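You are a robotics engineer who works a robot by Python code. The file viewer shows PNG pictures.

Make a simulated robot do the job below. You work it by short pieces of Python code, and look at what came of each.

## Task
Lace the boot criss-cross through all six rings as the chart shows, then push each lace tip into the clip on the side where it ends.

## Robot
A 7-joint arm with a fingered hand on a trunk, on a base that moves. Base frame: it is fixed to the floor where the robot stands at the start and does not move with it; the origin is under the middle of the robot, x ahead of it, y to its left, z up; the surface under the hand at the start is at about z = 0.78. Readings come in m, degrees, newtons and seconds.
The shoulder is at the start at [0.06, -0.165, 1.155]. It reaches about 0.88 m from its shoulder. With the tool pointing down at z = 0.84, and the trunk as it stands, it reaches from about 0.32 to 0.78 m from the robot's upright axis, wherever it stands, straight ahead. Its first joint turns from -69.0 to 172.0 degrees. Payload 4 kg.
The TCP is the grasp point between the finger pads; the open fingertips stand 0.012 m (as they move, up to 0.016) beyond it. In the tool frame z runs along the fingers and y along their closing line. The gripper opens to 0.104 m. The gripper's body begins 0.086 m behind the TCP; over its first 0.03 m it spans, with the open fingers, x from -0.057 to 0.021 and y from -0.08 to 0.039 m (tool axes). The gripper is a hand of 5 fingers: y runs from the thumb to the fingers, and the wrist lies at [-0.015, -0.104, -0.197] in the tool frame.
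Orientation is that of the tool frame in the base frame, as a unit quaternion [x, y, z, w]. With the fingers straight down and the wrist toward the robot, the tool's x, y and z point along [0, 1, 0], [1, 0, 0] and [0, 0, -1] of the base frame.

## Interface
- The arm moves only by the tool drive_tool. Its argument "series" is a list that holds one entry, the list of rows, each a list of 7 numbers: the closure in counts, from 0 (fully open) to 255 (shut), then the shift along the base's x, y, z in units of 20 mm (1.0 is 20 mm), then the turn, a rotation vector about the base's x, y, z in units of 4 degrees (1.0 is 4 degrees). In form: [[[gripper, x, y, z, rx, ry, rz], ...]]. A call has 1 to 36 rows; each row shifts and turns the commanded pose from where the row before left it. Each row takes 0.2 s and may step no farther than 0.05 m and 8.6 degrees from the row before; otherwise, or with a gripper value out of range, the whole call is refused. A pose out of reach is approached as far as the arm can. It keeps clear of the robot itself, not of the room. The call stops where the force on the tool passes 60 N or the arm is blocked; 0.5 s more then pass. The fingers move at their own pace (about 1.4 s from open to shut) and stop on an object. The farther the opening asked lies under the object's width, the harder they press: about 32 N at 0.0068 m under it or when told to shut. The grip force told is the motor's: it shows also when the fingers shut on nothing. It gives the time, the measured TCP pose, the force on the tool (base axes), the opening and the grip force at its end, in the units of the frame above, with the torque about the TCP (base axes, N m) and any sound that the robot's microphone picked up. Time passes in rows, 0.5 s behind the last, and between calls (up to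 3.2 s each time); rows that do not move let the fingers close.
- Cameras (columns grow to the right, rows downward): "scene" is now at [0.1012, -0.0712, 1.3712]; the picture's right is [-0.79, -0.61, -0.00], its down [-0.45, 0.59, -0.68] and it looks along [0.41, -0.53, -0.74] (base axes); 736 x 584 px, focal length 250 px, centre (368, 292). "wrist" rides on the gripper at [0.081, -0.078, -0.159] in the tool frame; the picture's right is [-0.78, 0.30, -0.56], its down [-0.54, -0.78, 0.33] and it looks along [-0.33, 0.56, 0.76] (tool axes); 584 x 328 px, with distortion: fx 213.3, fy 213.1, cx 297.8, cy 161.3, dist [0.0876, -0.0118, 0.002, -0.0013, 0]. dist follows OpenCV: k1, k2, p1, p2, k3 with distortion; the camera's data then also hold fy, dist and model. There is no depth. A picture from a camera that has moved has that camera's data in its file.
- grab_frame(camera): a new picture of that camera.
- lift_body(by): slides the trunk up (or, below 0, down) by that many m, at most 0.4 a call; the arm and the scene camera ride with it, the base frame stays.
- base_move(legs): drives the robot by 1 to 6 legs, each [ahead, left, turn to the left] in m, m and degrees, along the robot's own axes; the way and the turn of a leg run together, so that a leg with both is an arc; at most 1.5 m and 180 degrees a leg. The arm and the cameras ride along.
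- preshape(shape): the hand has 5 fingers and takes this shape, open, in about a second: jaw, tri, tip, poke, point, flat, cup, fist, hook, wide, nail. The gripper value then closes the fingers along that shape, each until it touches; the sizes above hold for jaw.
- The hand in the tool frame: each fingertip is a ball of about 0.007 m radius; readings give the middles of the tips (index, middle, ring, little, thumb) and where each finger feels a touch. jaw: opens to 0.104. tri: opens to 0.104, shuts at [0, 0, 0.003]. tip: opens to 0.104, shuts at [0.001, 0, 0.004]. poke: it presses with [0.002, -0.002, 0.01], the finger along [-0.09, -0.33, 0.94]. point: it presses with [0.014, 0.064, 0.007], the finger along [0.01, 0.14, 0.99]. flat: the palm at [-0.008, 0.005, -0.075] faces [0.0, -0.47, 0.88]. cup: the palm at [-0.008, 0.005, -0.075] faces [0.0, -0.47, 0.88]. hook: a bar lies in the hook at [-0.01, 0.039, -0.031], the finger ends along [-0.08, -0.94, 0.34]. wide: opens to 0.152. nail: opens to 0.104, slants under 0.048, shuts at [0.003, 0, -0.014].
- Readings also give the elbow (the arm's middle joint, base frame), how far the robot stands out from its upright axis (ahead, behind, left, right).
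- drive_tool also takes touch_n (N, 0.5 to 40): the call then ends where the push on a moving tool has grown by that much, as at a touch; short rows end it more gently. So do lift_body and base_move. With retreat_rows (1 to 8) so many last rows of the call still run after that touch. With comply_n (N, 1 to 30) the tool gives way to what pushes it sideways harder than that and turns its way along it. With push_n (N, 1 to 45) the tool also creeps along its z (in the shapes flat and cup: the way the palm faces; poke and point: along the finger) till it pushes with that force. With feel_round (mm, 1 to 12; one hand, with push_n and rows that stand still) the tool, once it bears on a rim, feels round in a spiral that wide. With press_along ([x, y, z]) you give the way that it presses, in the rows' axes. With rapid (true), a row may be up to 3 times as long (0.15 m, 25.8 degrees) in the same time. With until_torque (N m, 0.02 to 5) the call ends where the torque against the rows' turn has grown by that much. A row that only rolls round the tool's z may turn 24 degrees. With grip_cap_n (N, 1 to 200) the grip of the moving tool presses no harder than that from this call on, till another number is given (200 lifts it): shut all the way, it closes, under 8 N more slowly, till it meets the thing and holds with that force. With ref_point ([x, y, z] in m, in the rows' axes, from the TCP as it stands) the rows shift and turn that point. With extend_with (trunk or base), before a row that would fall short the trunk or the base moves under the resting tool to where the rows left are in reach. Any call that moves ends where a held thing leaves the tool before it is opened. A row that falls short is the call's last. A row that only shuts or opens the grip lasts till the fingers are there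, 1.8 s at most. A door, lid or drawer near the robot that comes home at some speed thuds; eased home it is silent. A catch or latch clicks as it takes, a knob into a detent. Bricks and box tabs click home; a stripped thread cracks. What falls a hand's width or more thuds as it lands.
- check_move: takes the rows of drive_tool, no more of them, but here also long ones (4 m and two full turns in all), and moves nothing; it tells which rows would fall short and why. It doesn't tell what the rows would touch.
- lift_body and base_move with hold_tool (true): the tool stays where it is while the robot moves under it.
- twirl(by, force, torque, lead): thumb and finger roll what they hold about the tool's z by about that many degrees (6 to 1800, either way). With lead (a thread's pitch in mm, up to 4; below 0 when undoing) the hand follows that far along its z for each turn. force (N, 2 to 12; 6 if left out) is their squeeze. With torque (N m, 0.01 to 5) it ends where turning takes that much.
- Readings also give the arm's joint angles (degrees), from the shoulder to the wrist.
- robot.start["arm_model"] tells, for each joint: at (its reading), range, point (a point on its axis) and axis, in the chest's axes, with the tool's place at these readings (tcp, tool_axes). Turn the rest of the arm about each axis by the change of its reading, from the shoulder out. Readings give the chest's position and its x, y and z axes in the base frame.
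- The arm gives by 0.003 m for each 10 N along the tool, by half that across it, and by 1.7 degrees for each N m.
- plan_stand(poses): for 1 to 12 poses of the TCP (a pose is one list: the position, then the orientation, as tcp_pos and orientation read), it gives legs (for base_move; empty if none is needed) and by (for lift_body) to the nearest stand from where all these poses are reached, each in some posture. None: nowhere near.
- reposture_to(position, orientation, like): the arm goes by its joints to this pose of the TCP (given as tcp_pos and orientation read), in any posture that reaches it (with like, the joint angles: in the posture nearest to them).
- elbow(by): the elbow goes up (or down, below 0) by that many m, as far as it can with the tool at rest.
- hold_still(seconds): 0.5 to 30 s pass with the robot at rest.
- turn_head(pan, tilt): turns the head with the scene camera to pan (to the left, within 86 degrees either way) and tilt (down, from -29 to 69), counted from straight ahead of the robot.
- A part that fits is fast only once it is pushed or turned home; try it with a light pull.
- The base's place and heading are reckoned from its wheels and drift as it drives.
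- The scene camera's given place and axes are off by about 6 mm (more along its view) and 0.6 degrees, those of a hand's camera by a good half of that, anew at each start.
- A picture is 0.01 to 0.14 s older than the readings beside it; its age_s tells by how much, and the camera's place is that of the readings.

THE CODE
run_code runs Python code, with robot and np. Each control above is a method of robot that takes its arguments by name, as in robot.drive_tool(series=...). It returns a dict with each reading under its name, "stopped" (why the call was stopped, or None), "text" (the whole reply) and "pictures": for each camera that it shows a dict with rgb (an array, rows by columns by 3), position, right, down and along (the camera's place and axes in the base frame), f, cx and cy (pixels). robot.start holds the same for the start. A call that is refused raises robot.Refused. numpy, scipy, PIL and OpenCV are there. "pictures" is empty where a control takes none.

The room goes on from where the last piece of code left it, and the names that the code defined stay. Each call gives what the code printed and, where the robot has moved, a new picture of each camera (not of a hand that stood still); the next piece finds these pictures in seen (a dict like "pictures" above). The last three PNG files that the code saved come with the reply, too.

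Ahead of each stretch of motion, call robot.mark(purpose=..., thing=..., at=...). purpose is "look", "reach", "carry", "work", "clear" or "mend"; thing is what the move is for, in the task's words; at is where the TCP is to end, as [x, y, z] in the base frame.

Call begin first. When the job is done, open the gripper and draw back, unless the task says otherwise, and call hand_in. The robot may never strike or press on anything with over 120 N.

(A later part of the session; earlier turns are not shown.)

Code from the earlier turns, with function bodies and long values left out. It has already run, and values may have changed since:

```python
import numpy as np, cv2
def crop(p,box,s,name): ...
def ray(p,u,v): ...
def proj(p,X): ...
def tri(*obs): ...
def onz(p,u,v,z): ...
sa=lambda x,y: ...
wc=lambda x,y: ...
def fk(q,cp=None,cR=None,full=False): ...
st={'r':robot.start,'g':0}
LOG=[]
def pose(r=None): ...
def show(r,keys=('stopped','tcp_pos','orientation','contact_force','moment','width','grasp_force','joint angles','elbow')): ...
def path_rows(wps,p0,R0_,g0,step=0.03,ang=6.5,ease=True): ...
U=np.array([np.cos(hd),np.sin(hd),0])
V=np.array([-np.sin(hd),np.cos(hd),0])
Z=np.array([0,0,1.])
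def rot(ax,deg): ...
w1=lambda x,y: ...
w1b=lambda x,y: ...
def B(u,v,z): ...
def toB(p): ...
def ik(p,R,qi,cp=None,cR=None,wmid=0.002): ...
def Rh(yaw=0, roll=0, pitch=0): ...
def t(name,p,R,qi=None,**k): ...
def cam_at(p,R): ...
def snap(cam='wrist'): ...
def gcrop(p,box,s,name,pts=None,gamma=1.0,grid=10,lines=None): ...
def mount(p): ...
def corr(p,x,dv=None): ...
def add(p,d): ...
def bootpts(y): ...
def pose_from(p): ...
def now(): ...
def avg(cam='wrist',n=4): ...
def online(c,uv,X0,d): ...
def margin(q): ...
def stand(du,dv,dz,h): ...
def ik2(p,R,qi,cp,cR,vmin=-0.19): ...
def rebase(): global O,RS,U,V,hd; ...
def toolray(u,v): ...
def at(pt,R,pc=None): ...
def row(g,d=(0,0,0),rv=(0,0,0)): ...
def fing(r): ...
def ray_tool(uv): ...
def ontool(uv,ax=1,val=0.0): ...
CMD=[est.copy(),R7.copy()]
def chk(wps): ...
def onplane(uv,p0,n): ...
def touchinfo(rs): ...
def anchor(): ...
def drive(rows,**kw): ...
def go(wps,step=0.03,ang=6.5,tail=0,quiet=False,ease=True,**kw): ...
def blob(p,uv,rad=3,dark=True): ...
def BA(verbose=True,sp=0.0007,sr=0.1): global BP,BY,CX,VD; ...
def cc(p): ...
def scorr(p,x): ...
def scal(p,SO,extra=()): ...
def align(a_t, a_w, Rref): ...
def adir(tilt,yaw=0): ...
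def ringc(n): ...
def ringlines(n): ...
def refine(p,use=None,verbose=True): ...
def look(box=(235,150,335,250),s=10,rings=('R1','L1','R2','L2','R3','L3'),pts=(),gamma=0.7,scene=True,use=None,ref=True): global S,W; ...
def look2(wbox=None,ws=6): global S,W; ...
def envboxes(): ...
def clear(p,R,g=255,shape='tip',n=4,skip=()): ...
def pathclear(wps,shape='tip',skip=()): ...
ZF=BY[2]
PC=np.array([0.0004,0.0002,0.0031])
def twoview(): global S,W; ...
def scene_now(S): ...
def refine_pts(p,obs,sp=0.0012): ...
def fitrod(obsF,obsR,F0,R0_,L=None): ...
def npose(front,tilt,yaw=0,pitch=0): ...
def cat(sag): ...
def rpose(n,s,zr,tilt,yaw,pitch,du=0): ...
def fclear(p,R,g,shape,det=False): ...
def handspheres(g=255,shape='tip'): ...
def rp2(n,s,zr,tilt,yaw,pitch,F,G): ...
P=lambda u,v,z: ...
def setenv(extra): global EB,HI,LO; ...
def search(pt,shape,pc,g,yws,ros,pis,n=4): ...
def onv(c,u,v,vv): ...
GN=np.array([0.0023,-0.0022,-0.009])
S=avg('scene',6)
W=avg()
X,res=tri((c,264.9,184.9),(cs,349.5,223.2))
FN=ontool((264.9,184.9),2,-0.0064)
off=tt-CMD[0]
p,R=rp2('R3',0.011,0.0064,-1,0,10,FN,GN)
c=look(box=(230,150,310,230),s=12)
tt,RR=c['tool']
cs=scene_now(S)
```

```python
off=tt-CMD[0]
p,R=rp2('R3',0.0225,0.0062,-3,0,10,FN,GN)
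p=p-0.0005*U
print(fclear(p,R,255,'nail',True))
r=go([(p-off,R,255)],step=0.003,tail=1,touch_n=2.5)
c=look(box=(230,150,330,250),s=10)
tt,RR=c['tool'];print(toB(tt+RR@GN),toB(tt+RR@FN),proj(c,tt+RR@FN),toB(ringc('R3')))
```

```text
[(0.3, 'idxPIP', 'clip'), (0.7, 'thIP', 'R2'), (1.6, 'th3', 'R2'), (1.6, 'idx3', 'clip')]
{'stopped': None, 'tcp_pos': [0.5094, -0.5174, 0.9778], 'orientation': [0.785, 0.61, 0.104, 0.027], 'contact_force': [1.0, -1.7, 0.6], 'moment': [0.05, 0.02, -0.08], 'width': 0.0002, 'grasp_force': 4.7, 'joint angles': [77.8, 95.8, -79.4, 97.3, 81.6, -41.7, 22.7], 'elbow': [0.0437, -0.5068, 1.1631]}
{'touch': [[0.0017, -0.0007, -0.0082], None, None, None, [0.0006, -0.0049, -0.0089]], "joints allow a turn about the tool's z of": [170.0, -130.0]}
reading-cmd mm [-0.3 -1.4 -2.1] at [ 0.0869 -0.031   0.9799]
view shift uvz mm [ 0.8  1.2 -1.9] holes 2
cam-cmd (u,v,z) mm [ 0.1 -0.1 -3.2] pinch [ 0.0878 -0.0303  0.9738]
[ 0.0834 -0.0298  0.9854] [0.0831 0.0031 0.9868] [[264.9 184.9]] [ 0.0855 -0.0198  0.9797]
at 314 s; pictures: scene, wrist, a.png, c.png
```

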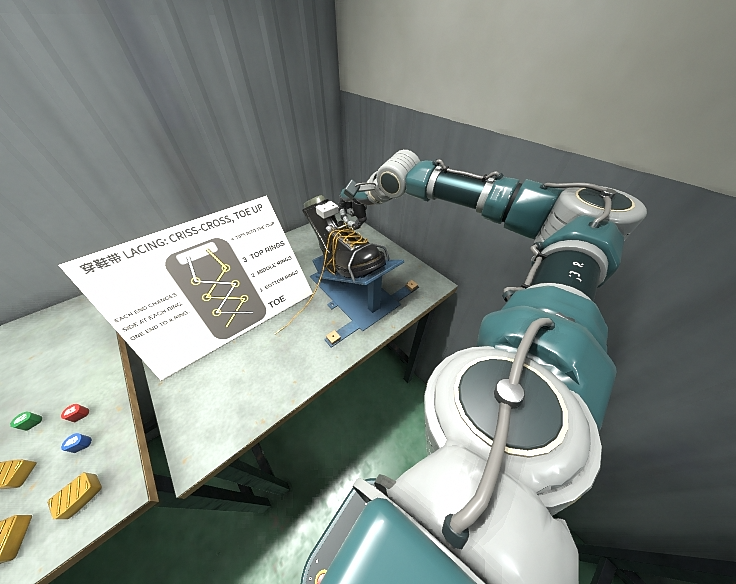

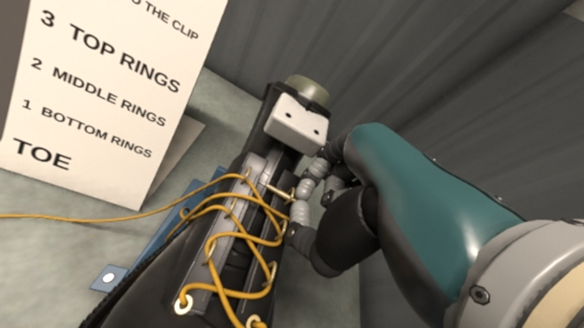

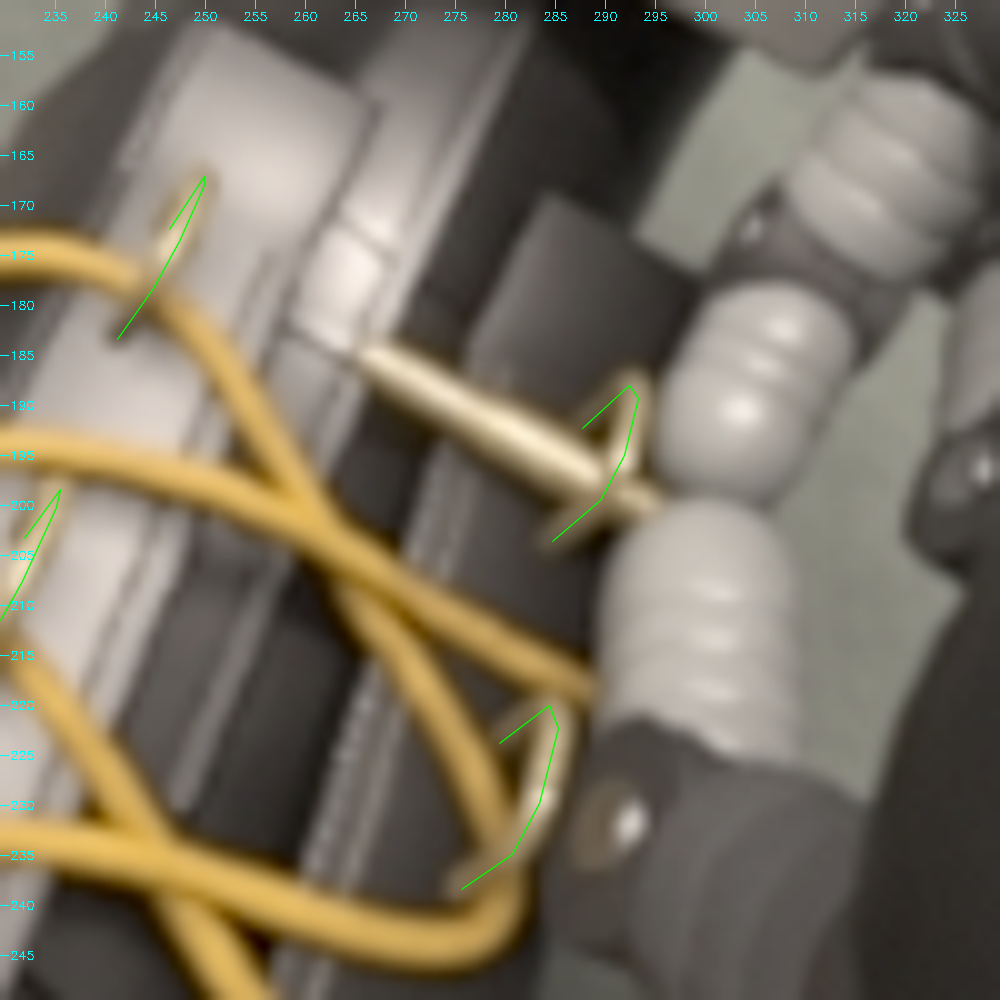

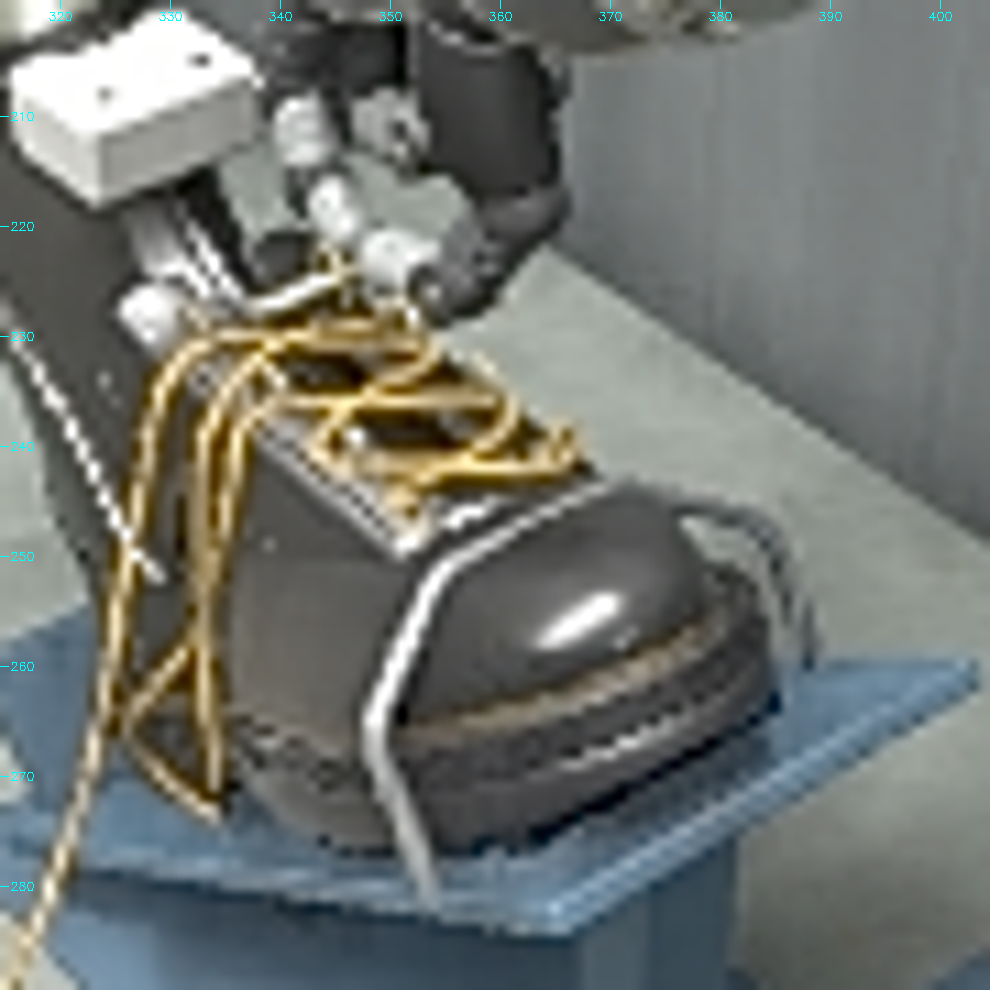

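```python
off=tt-CMD[0]
robot.mark(purpose='clear',thing='lace tip in the top right ring',at=list(map(float,CMD[0]-0.02*V+0.01*Z)))
r=drive([[236,0,0,0,0,0,0]])
print(r['fingertips'],r['touch'],r['contact_force'])
R=CMD[1].copy()
r=go([(CMD[0]-0.002*V+0.006*Z,R,236),(CMD[0]-0.020*V+0.011*Z,R,236)],step=0.006,tail=1)
c=look(box=(230,150,330,250),s=10)
tt,RR=c['tool'];print(toB(tt+RR@GN))
```

```text
[[0.0033, 0.0092, -0.0133], [-0.0077, -0.0023, -0.057], [-0.0251, -0.0046, -0.0643], [-0.0365, -0.0064, -0.0691], [0.0032, -0.0131, -0.0142]] [[0.0121, 0.0396, -0.041], None, None, None, None] [-0.1, -0.4, -0.9]
{'stopped': None, 'tcp_pos': [0.5036, -0.5359, 0.9891], 'orientation': [0.785, 0.61, 0.104, 0.024], 'contact_force': [0.0, 0.2, 0.0], 'moment': [-0.04, 0.0, 0.01], 'width': 0.0096, 'grasp_force': 0.0, 'joint angles': [78.3, 96.3, -78.1, 94.3, 86.0, -43.1, 17.3], 'elbow': [0.0436, -0.5035, 1.1654]}
{"joints allow a turn about the tool's z of": [190.0, -120.0]}
reading-cmd mm [-1.7 -0.4 -1.8] at [ 0.0869 -0.051   0.9909]
view shift uvz mm [ 0.5 -0.9 -0.7] holes 2
cam-cmd (u,v,z) mm [-0.4  0.6 -2.8] pinch [ 0.0872 -0.0496  0.9852]
[ 0.0828 -0.0491  0.9969]
at 317 s; pictures: scene, wrist, a.png, c.png
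```

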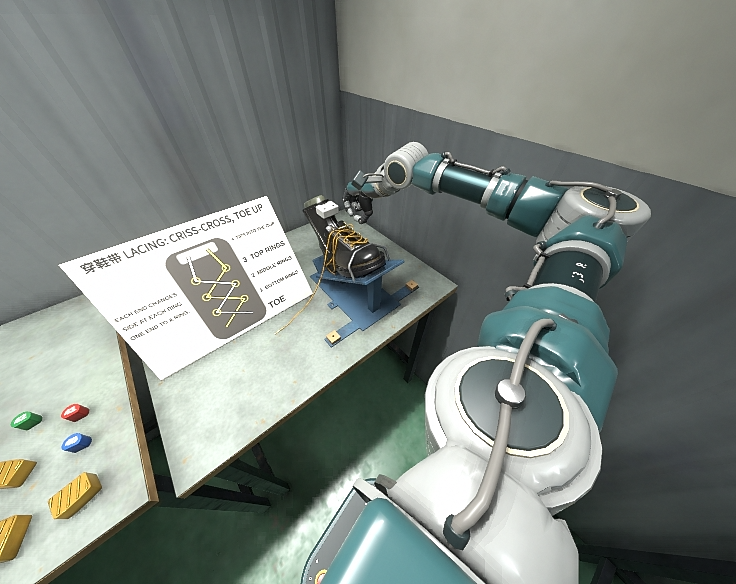

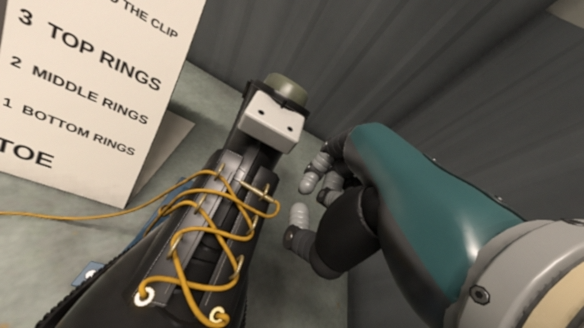

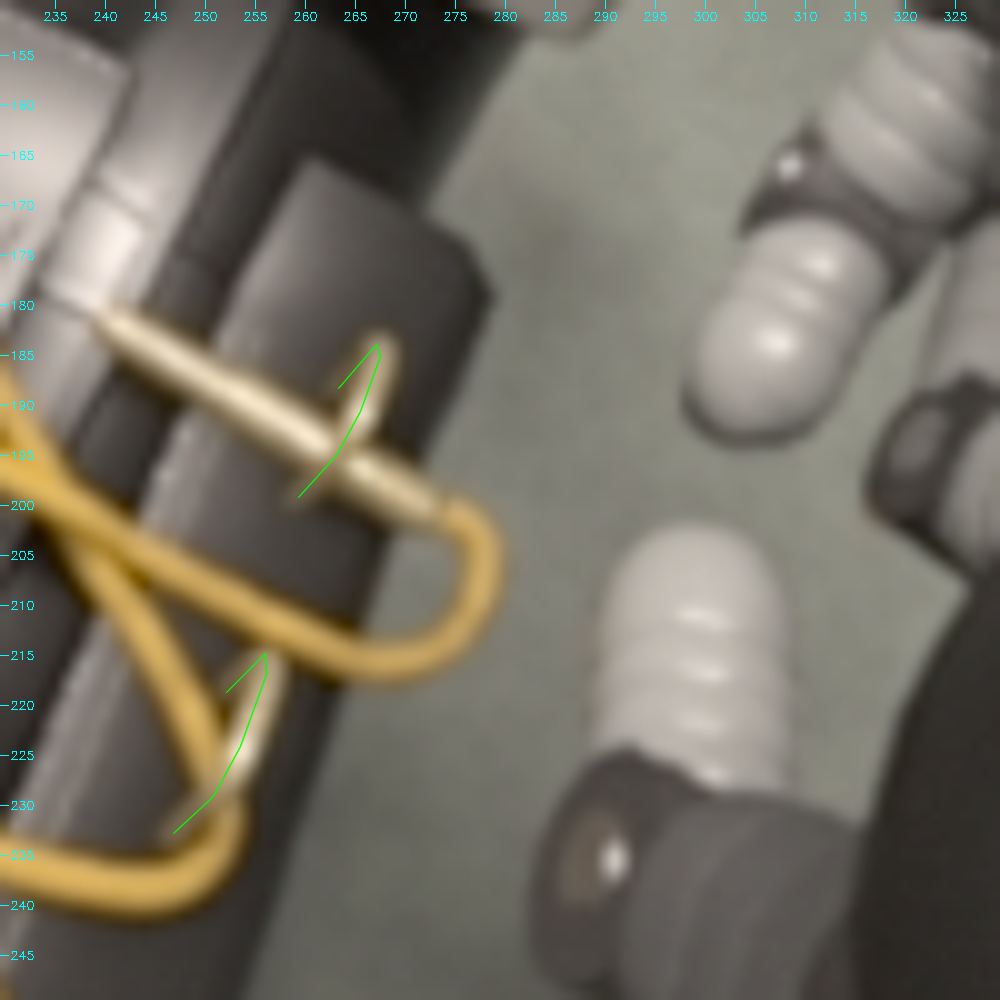

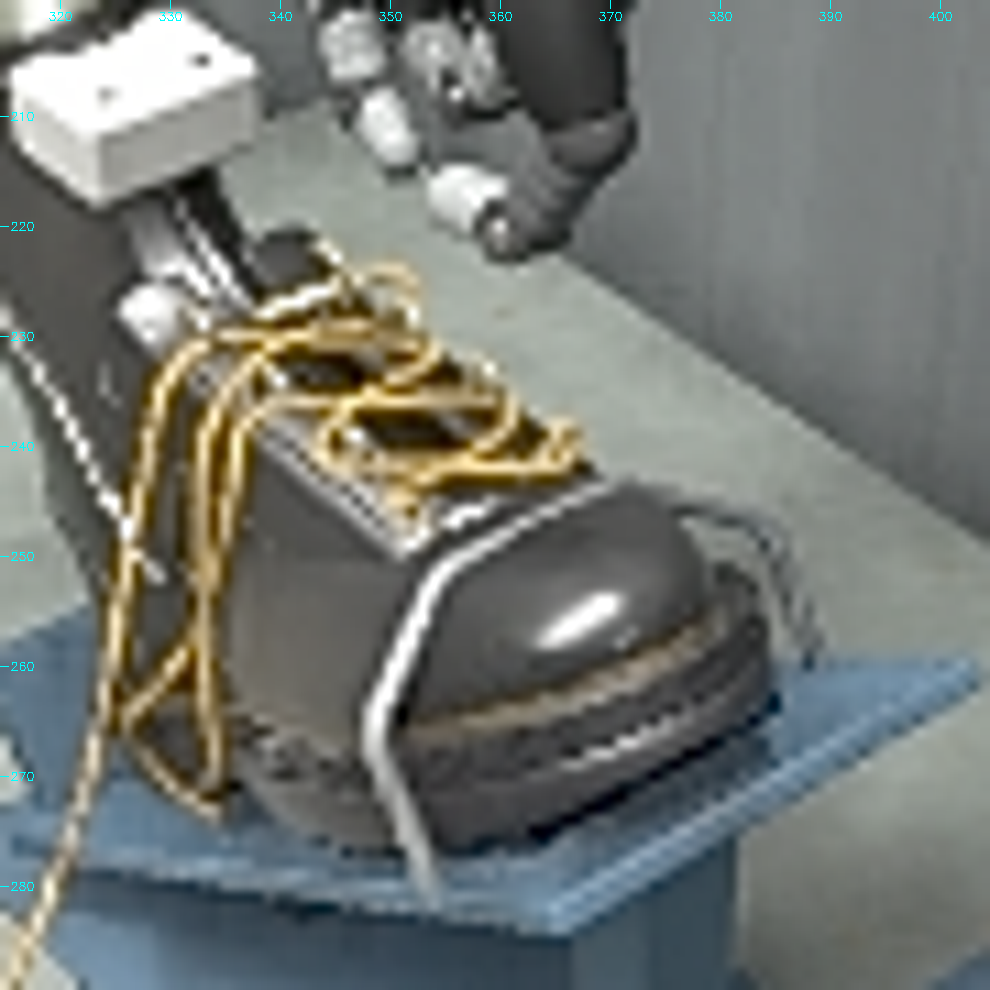

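```python
cs=scene_now(S)
for uv in [(239.3,180.8),(273,200.5),(277,203),(278.5,207),(275,213),(268,216),(250,209)]:
    print(uv,toB(onz(c,*uv,ZF+0.0021)))
for a_,b_ in [((278.5,207),(352,225.5)),((273,200.5),(348.5,224))]:
    X,res=tri((c,*a_),(cs,*b_));print(toB(X),res)
gcrop(S,(330,212,360,237),32,'c.png',gamma=0.8,grid=5,pts=proj(cs,np.array([onz(c,*uv,ZF+0.0021) for uv in [(239.3,180.8),(273,200.5),(277,203),(278.5,207),(275,213),(268,216)]])),lines=[proj(cs,ringlines(n)) for n in ('R3','R2')])
for ro in (0,3,8,14):
  for pit in (6,10):
    R=Rh(0,ro,pit);print(ro,pit,[fclear(at(B(0.082,v,ZF+z),R,GN),R,255,'nail',True)[:2] for v,z in ((-0.040,0.0),(-0.031,0.0035))])
```

```text
scene shift [-0.0725 -0.4227]
(239.3, 180.8) [0.0866 0.0021 0.9818]
(273, 200.5) [ 0.0829 -0.0311  0.9818]
(277, 203) [ 0.0823 -0.0353  0.9818]
(278.5, 207) [ 0.0793 -0.0376  0.9818]
(275, 213) [ 0.0728 -0.0361  0.9818]
(268, 216) [ 0.0678 -0.031   0.9818]
(250, 209) [ 0.0671 -0.015   0.9818]
[ 0.0828 -0.0409  0.9742] [0.0013, 0.0013]
[ 0.082  -0.0306  0.9833] [0.0001, 0.0001]
0 6 [[(3.2, 'thumb', 'flapR'), (4.3, 'nail', 'flapR')], [(-4.2, 'idxPIP', 'clip'), (0.1, 'nail', 'flapR')]]
0 10 [[(3.0, 'thumb', 'flapR'), (4.3, 'nail', 'flapR')], [(-4.1, 'idxPIP', 'clip'), (-0.6, 'nail', 'flapR')]]
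3 6 [[(3.5, 'thumb', 'flapR'), (4.2, 'nail', 'flapR')], [(-2.6, 'idxPIP', 'clip'), (0.4, 'nail', 'flapR')]]
3 10 [[(3.2, 'thumb', 'flapR'), (4.1, 'nail', 'flapR')], [(-2.5, 'idxPIP', 'clip'), (-0.4, 'nail', 'flapR')]]
8 6 [[(3.9, 'thumb', 'flapR'), (4.0, 'nail', 'flapR')], [(-0.0, 'idxPIP', 'clip'), (0.8, 'nail', 'flapR')]]
8 10 [[(3.6, 'thumb', 'flapR'), (3.9, 'nail', 'flapR')], [(0.0, 'nail', 'flapR'), (0.3, 'idxPIP', 'clip')]]
14 6 [[(3.9, 'nail', 'flapR'), (4.1, 'nail', 'flapR')], [(1.3, 'thumb', 'flapR'), (1.3, 'nail', 'flapR')]]
14 10 [[(3.7, 'nail', 'flapR'), (4.0, 'thumb', 'flapR')], [(0.6, 'nail', 'flapR'), (0.8, 'thumb', 'flapR')]]
at 317 s; pictures: c.png
```

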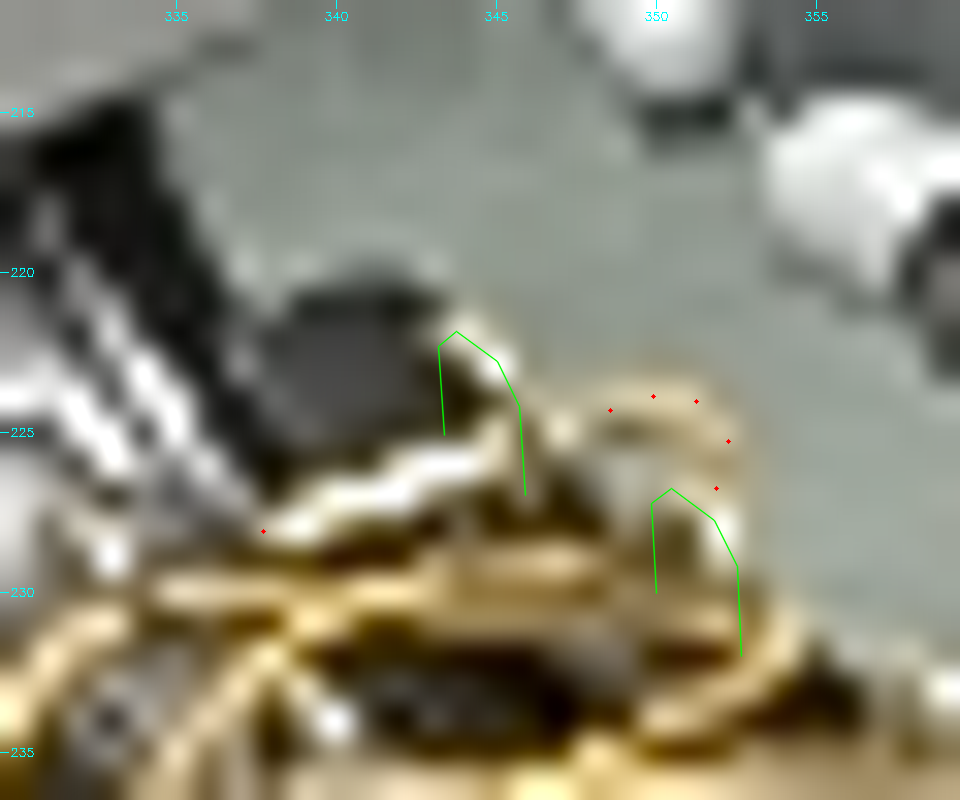

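```python
off=tt-CMD[0]
R=Rh(0,10,8)
def G(u,v,z): return at(B(u,v,ZF+z),R,GN)-off
w1=[(G(0.0825,-0.054,0.004),R,255),(G(0.0825,-0.052,-0.003),R,255)]
w2=[(G(0.0825,-0.041,-0.002),R,255),(G(0.083,-0.035,0.0015),R,255),(G(0.083,-0.0315,0.0035),R,255)]
for p_,R_,g_ in w1+w2: print(fclear(p_+off,R_,g_,'nail',True)[:2])
robot.mark(purpose='work',thing='nudge the lace tip farther through the top right ring',at=list(map(float,w2[-1][0])))
r=go(w1,step=0.006,quiet=True)
r=go(w2,step=0.004,tail=1,touch_n=3)
c=look(box=(230,150,330,250),s=10)
tt,RR=c['tool'];print(toB(tt+RR@GN))
```

```text
[(18.0, 'nail', 'flapR'), (18.4, 'thumb', 'flapR')]
[(14.9, 'thumb', 'flapR'), (15.7, 'thIP', 'flapR')]
[(4.2, 'thumb', 'flapR'), (4.9, 'nail', 'flapR')]
[(-1.0, 'nail', 'flapR'), (-0.2, 'nail', 'flapR')]
[(0.6, 'nail', 'flapR'), (1.1, 'thumb', 'flapR')]
{'stopped': None, 'tcp_pos': [0.508, -0.5184, 0.9743], 'orientation': [0.778, 0.619, 0.109, 0.001], 'contact_force': [-0.1, 0.3, -0.3], 'moment': [0.0, 0.0, -0.02], 'width': 0.0, 'grasp_force': 4.7, 'joint angles': [76.8, 95.2, -78.6, 94.5, 88.5, -42.3, 16.8], 'elbow': [0.0529, -0.5023, 1.1655]}
{"joints allow a turn about the tool's z of": [180.0, -120.0]}
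reading-cmd mm [-1.2 -0.5 -2.8] at [ 0.0869 -0.0329  0.9771]
view shift uvz mm [ 0.6  1.4 -0.8] holes 2
cam-cmd (u,v,z) mm [-1.   0.6 -3.6] pinch [ 0.0865 -0.0314  0.9706]
[ 0.0824 -0.0314  0.9824]
at 320 s; pictures: scene, wrist, a.png, c.png
```

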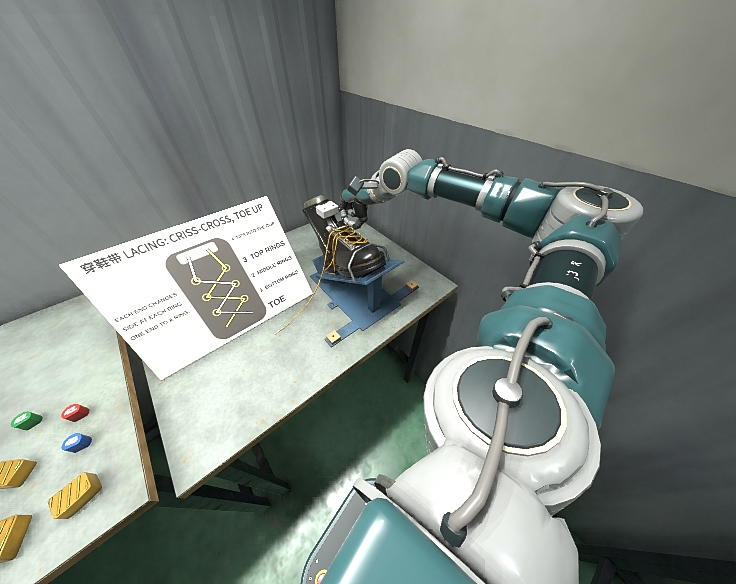

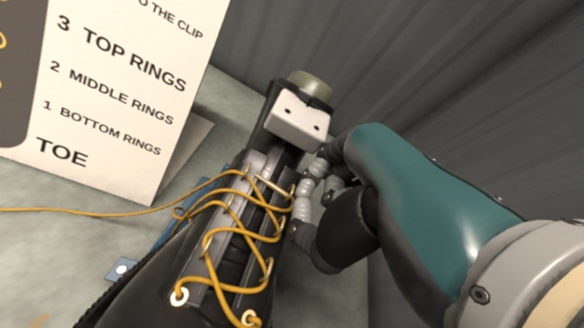

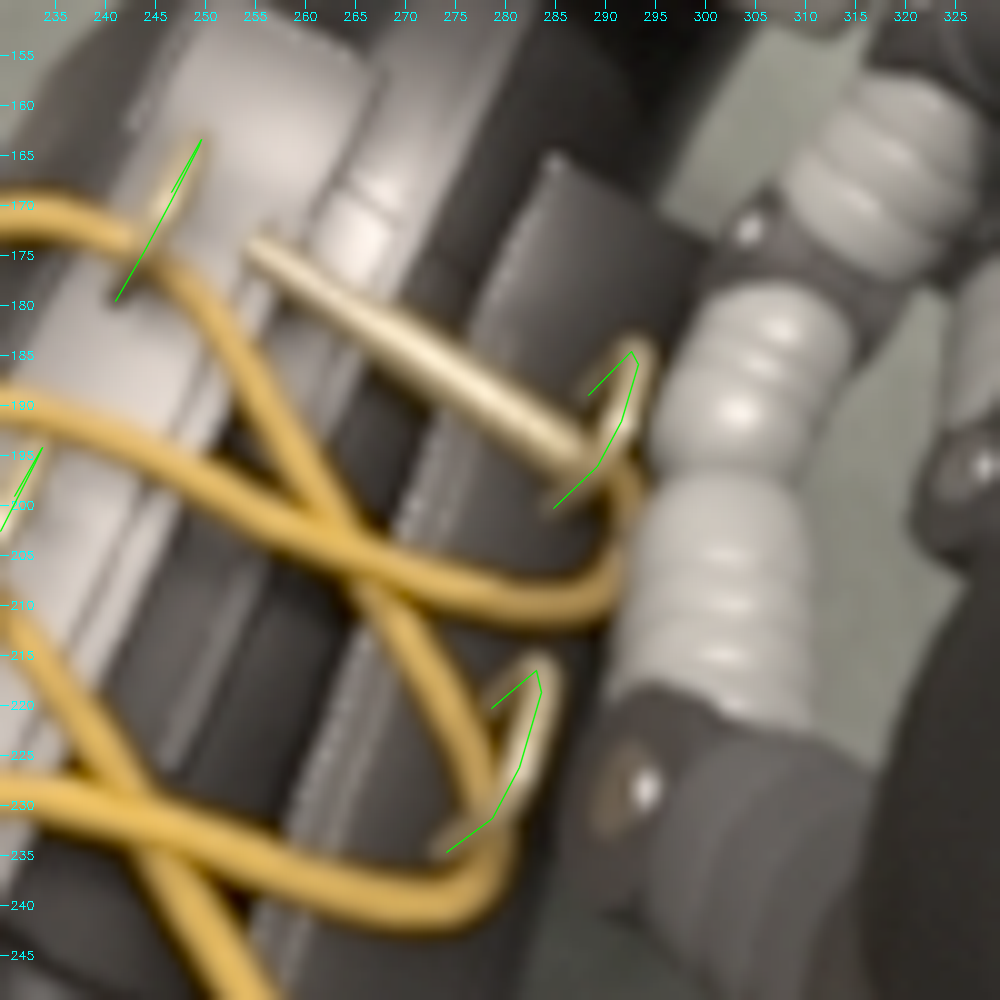

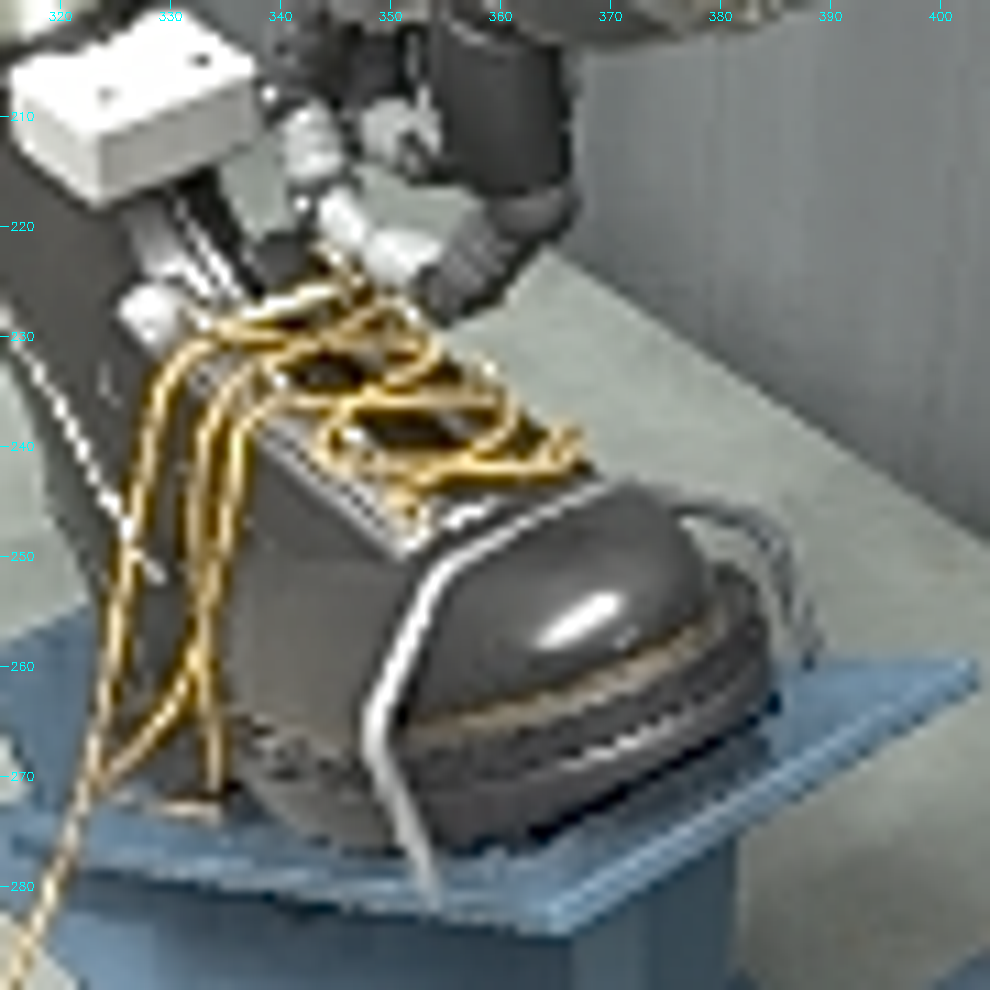

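```python
cs=scene_now(S)
fr=onz(c,254.3,173.3,ZF+0.002);re=onz(c,286,194.5,ZF+0.0021);print(toB(fr),toB(re))
V0=[W,c]
import itertools
for g in (255,232):
  print('g',g)
  search(B(0.0865,0.0,ZF+0.002),'tip',PC,g,(-20,-15,-10,-5,0,5,10),(-10,-5,0,5,10,15),(5,10,15,20,25,30),n=6)
print(handspheres(255,'tip'))
```

```text
scene shift [-0.0725 -0.4163]
[0.0891 0.0126 0.9817] [ 0.0839 -0.0187  0.9818]
g 255
   tip (0, 0, 20) [(0.4, 'idxPIP', 'clip'), (0.5, 'thumb2', 'flapR'), (0.6, 'thumb', 'flapR')]
   tip (0, -5, 20) [(0.4, 'thumb', 'flapR'), (0.4, 'idxPIP', 'clip'), (0.7, 'tnail', 'flapR')]
   tip (-5, 10, 20) [(0.2, 'thumb', 'flapL'), (0.3, 'tnail', 'flapL'), (0.3, 'thumb2', 'flapL')]
   tip (0, 5, 20) [(0.2, 'thumb2', 'flapR'), (0.4, 'idxPIP', 'clip'), (0.8, 'thumb', 'flapR')]
   tip (-5, 5, 20) [(0.1, 'thumb2', 'flapL'), (0.5, 'thumb', 'flapL'), (0.8, 'idxPIP', 'clip')]
   tip (0, -10, 20) [(-0.1, 'tnail', 'flapR'), (0.1, 'thumb', 'flapR'), (0.4, 'idxPIP', 'clip')]
g 232
   tip (-5, 15, 20) [(-1.2, 'idxPIP', 'clip'), (-1.0, 'thumb2', 'flapL'), (-1.0, 'tnail', 'flapL')]
   tip (0, -10, 25) [(-1.2, 'thumb2', 'flapR'), (-0.8, 'thumb2', 'flapL'), (-0.5, 'tnail', 'flapR')]
   tip (0, -5, 25) [(-1.3, 'thumb2', 'flapR'), (-0.7, 'thumb2', 'flapL'), (0.0, 'tnail', 'body')]
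   tip (0, 0, 25) [(-1.4, 'thumb2', 'flapR'), (-0.6, 'thumb2', 'flapL'), (0.4, 'tnail', 'body')]
   tip (0, 5, 25) [(-1.5, 'thumb2', 'flapR'), (-0.6, 'thumb2', 'flapL'), (-0.0, 'tnail', 'body')]
   tip (-5, 10, 20) [(-1.5, 'idxPIP', 'clip'), (-1.2, 'thumb2', 'flapL'), (-0.4, 'thumb', 'flapL')]
[(0.001, 0.008, 0.004, 0.0058, 'idx'), (0, -0.008, 0.003, 0.007, 'thumb'), (0.001, 0.020999999999999998, -0.01, 0.0085, 'idxDIP'), (0.001, 0.033800000000000004, -0.032, 0.01, 'idxPIP'), (0, -0.017, -0.008, 0.0095, 'thumb2'), (0, -0.026, -0.02, 0.012, 'thIP'), (0.003, 0.03, -0.055, 0.011, 'idxP'), (0.003, 0.022, -0.075, 0.017, 'MCP'), (0, -0.045, -0.055, 0.018, 'thM'), (0, -0.05, -0.095, 0.025, 'thB'), (-0.01, 0.002, -0.034, 0.009, 'midDIP'), (-0.011, 0.029, -0.035, 0.01, 'midPIP'), (-0.027, 0, -0.04, 0.009, 'rDIP'), (-0.028, 0.027, -0.04, 0.01, 'rPIP'), (-0.04, 0, -0.048, 0.009, 'lDIP'), (-0.044, 0.02, -0.05, 0.01, 'lPIP'), (-0.012, 0.008, -0.085, 0.032, 'palm'), (-0.034, 0.008, -0.085, 0.026, 'palm'), (-0.018, -0.045, -0.125, 0.04, 'palm2'), (-0.015, -0.075, -0.16, 0.042, 'flange'), (-0.015, -0.104, -0.197, 0.052, 'wrist'), (0.087, -0.088, -0.172, 0.03, 'cam'), (0.04, -0.1, -0.185, 0.015, 'brk'), (-0.004, 0.005, 0.0105, 0.001, 'inail'), (0.005, 0.005, 0.0105, 0.001, 'inail'), (-0.005, -0.008, 0.011, 0.001, 'tnail'), (0.005, -0.008, 0.011, 0.001, 'tnail')]
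at 320 s; pictures: none, as the robot has not moved
```

```python
off=tt-CMD[0]
R=Rh(-3,4,20)
for pt in [(0.08,-0.045,1.015),(0.08,-0.04,1.025),(0.075,-0.03,1.035),(0.08,-0.05,1.01)]:
    p=at(B(*pt),R)
    print(pt,[fclear(p,R,g,sh,True)[0] for g,sh in ((0,'tip'),(0,'nail'),(128,'tip'),(128,'nail'),(255,'nail'))])
```

```text
(0.08, -0.045, 1.015) [(8.5, 'tnail', 'flapR'), (16.9, 'nail', 'R1'), (16.0, 'tnail', 'R2'), (20.6, 'nail', 'clip'), (29.1, 'idxDIP', 'clip')]
(0.08, -0.04, 1.025) [(9.9, 'tnail', 'R1'), (21.5, 'nail', 'R1'), (13.0, 'inail', 'clip'), (24.8, 'nail', 'clip'), (32.4, 'idxDIP', 'clip')]
(0.075, -0.03, 1.035) [(14.1, 'tnail', 'R1'), (31.2, 'nail', 'R1'), (15.3, 'inail', 'clip'), (32.8, 'nail', 'clip'), (40.4, 'idxDIP', 'clip')]
(0.08, -0.05, 1.01) [(10.0, 'tnail', 'flapR'), (18.1, 'nail', 'flapR'), (16.1, 'tnail', 'flapR'), (22.8, 'nail', 'clip'), (30.2, 'idxDIP', 'clip')]
at 320 s; pictures: none, as the robot has not moved
```

```python
R=Rh(-3,4,20)
robot.mark(purpose='reach',thing='lace tip in the gap beyond the top right ring',at=list(map(float,at(B(0.086,0,ZF+0.002),R))))
R0=CMD[1].copy()
w=[(CMD[0]-0.008*V+0.003*Z,R0,255),(CMD[0]-0.011*V+0.022*Z,R0,255),(at(B(0.075,-0.035,1.033),R)-off,R,255)]
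print(pathclear([(p+off,R_,g) for p,R_,g in w],'nail'))
r=go(w,step=0.012,quiet=True)
r=robot.preshape(shape='tip');st['r']=r;st['g']=0;LOG.append(r)
w=[(at(B(0.076,-0.012,1.036),R)-off,R,150),(at(B(0.079,-0.002,1.028),R)-off,R,229),(at(B(0.081,0,ZF+0.022),R)-off,R,229)]
print(pathclear([(p+off,R_,g) for p,R_,g in w],'tip'))
r=go(w[:2],step=0.004,quiet=True,grip_cap_n=200)
print(r['width'])
r=go(w[2:],step=0.008,tail=1)
c=look(box=(230,150,330,250),s=10)
tt,RR=c['tool'];print(fclear(tt,RR,229,'tip',True))
```

```text
[(9.9, 'nail', 'flapR', 0, 6), (13.4, 'idx3', 'clip', 1, 6), (16.0, 'idx3', 'clip', 2, 6)]
[(7.0, 'idxDIP', 'clip', 4, 5), (10.4, 'idxDIP', 'clip', 3, 5), (16.3, 'inail', 'clip', 0, 5)]
0.0143
{'stopped': None, 'tcp_pos': [0.5083, -0.4867, 1.0074], 'orientation': [0.787, 0.592, 0.132, 0.115], 'contact_force': [-0.2, 0.5, 0.5], 'moment': [-0.03, 0.0, 0.0], 'width': 0.0084, 'grasp_force': 0.0, 'joint angles': [79.9, 99.6, -81.0, 110.5, 58.3, -38.7, 45.0], 'elbow': [0.0205, -0.503, 1.1661]}
{"joints allow a turn about the tool's z of": [140.0, -10.0]}
reading-cmd mm [-1.9 -1.1 -0.7] at [ 0.0807 -0.0012  1.0081]
view shift uvz mm [-0.5  0.4 -1. ] holes 1
cam-cmd (u,v,z) mm [-2.   1.3 -2. ] pinch [0.08   0.0006 1.0032]
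[(8.0, 'idxDIP', 'clip'), (11.0, 'tnail', 'flapL'), (11.1, 'tnail', 'flapR'), (12.6, 'thumb', 'L2')]
at 327 s; pictures: scene, wrist, a.png, c.png
```

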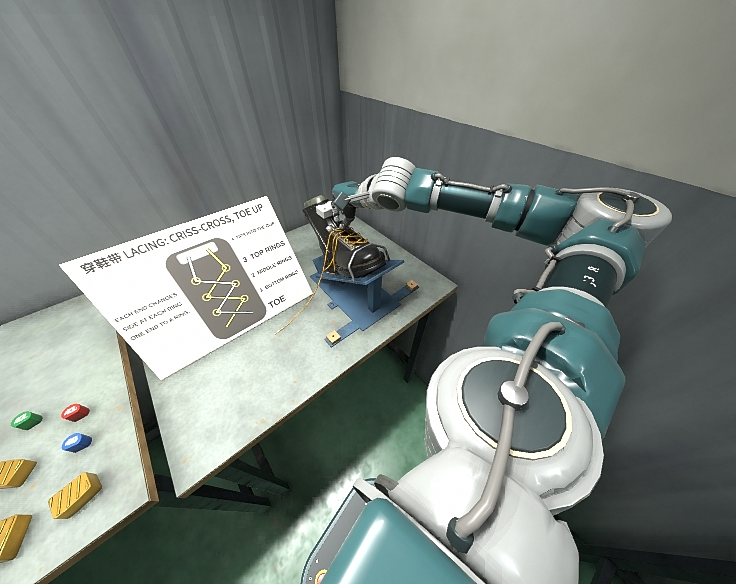

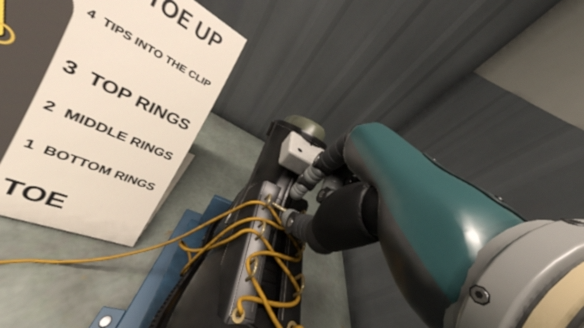

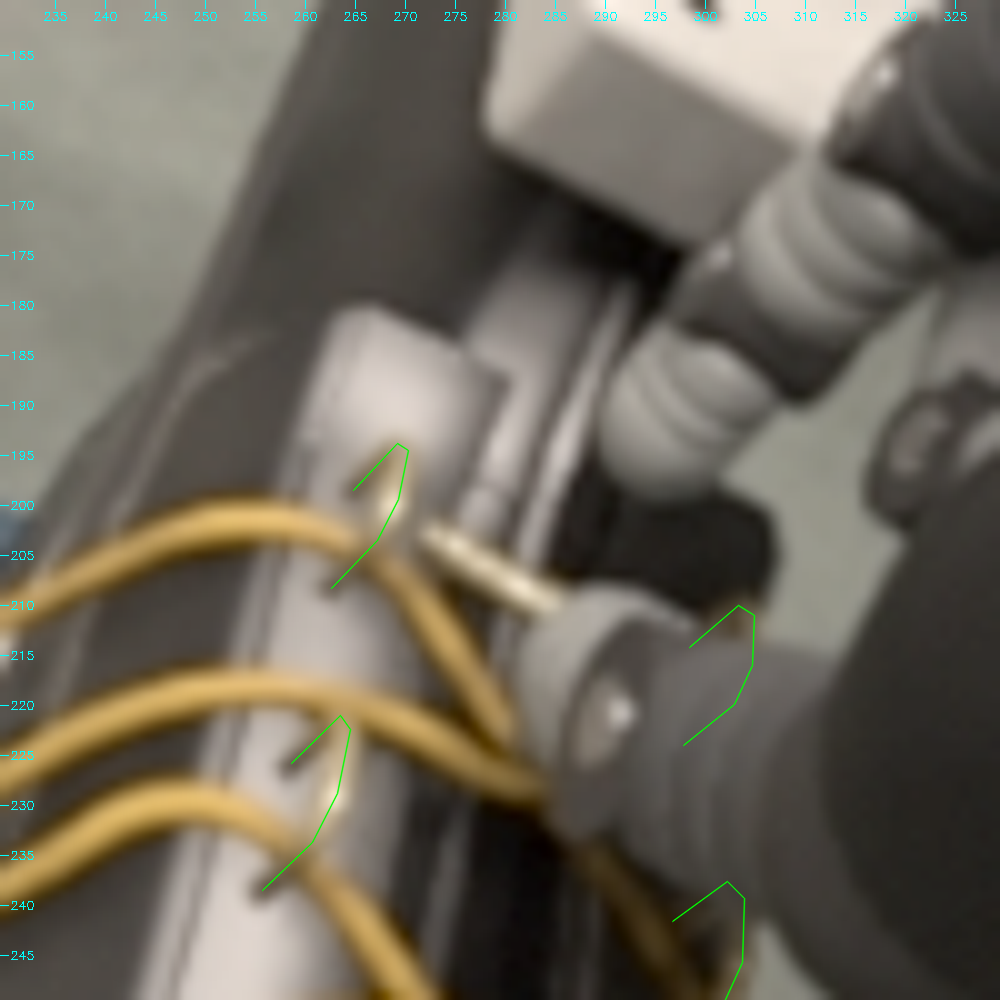

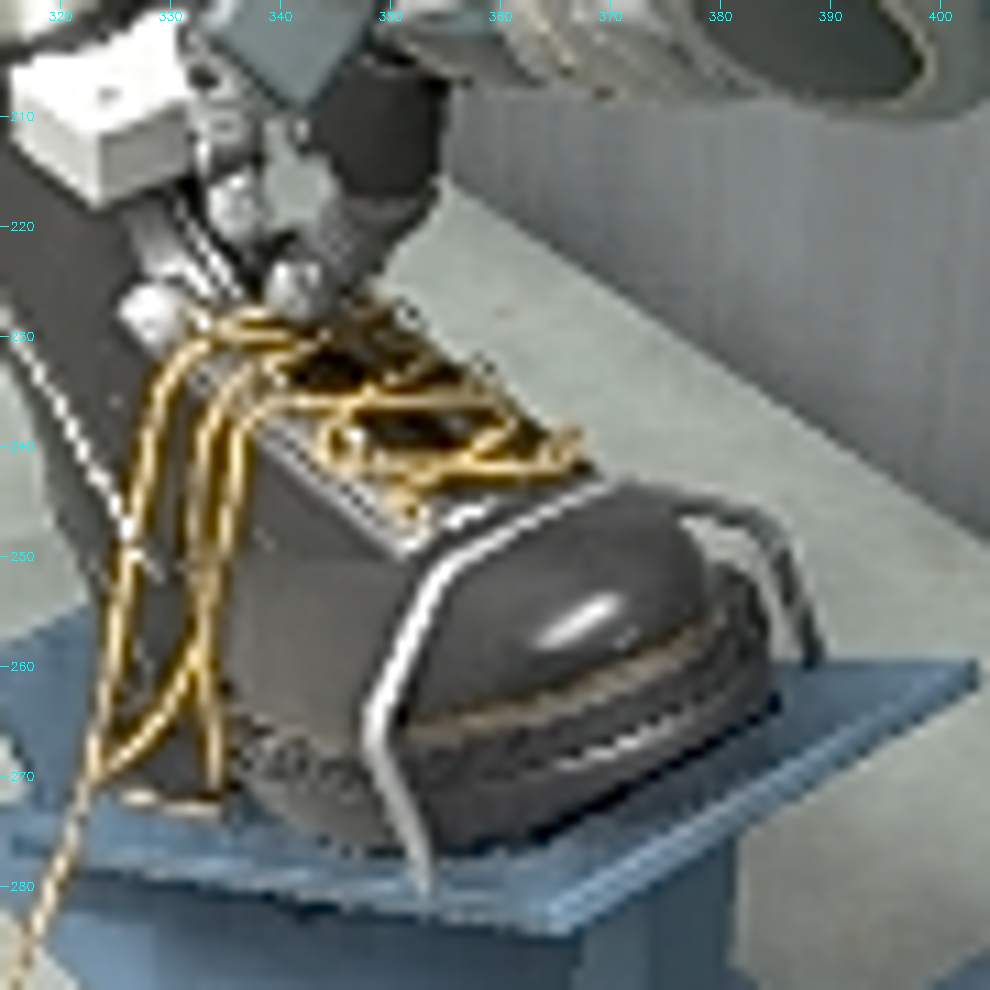

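```python
X,res=tri((c,271.8,202.4),(V0[1],254.3,173.3));print(toB(X),res)
for uv in [(271.8,202.4),(285,210)]: print(toB(onz(c,*uv,ZF+0.002)))
off=tt-CMD[0]
R=Rh(-3,4,20)
w=[(at(B(0.0838,0.0,ZF+0.0085),R)-off,R,230)]
print(fclear(w[0][0]+off,R,230,'tip',True))
r=go(w,step=0.005,tail=1,touch_n=3)
c=look(box=(250,160,330,240),s=12)
tt,RR=c['tool'];print(fclear(tt,RR,230,'tip',True),r['fingertips'])
```

```text
[0.0893 0.0126 0.9813] [0.0001, 0.0001]
[0.0888 0.0127 0.9817]
[ 0.0871 -0.0026  0.9817]
[(1.1, 'tnail', 'flapL'), (1.5, 'thumb', 'flapL'), (2.5, 'thumb', 'flapR'), (2.8, 'idxPIP', 'clip')]
{'stopped': "stopped in row 6: the force on the tool changed by as much as was asked; the commanded pose now lies on the row's line, as far along as the tool got", 'tcp_pos': [0.5123, -0.4876, 0.9914], 'orientation': [0.787, 0.592, 0.132, 0.115], 'contact_force': [0.1, 1.1, -0.3], 'moment': [-0.02, -0.01, 0.0], 'width': 0.0094, 'grasp_force': 0.0, 'joint angles': [78.7, 98.9, -82.4, 109.6, 56.2, -36.5, 46.7], 'elbow': [0.0279, -0.5021, 1.1639]}
{"joints allow a turn about the tool's z of": [140.0, -10.0], 'stopped in row 6': "the force on the tool changed by as much as was asked; the commanded pose now lies on the row's line, as far along as the tool got"}
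reading-cmd mm [-0.3 -0.6 -0.8] at [ 0.0834 -0.0021  0.9922]
view shift uvz mm [-1.   0.2 -1.4] holes 1
cam-cmd (u,v,z) mm [-0.8  0.8 -0.5] pinch [ 0.0839 -0.0008  0.9889]
[(1.9, 'tnail', 'flapL'), (2.1, 'thumb', 'flapR'), (2.1, 'tnail', 'flapR'), (2.6, 'thumb', 'flapL')] [[0.0012, 0.0119, 0.0042], [-0.0089, -0.0047, -0.0473], [-0.0251, -0.0072, -0.0553], [-0.0357, -0.0084, -0.0619], [-0.0001, -0.0126, 0.0027]]
at 329 s; pictures: scene, wrist, a.png, c.png
```

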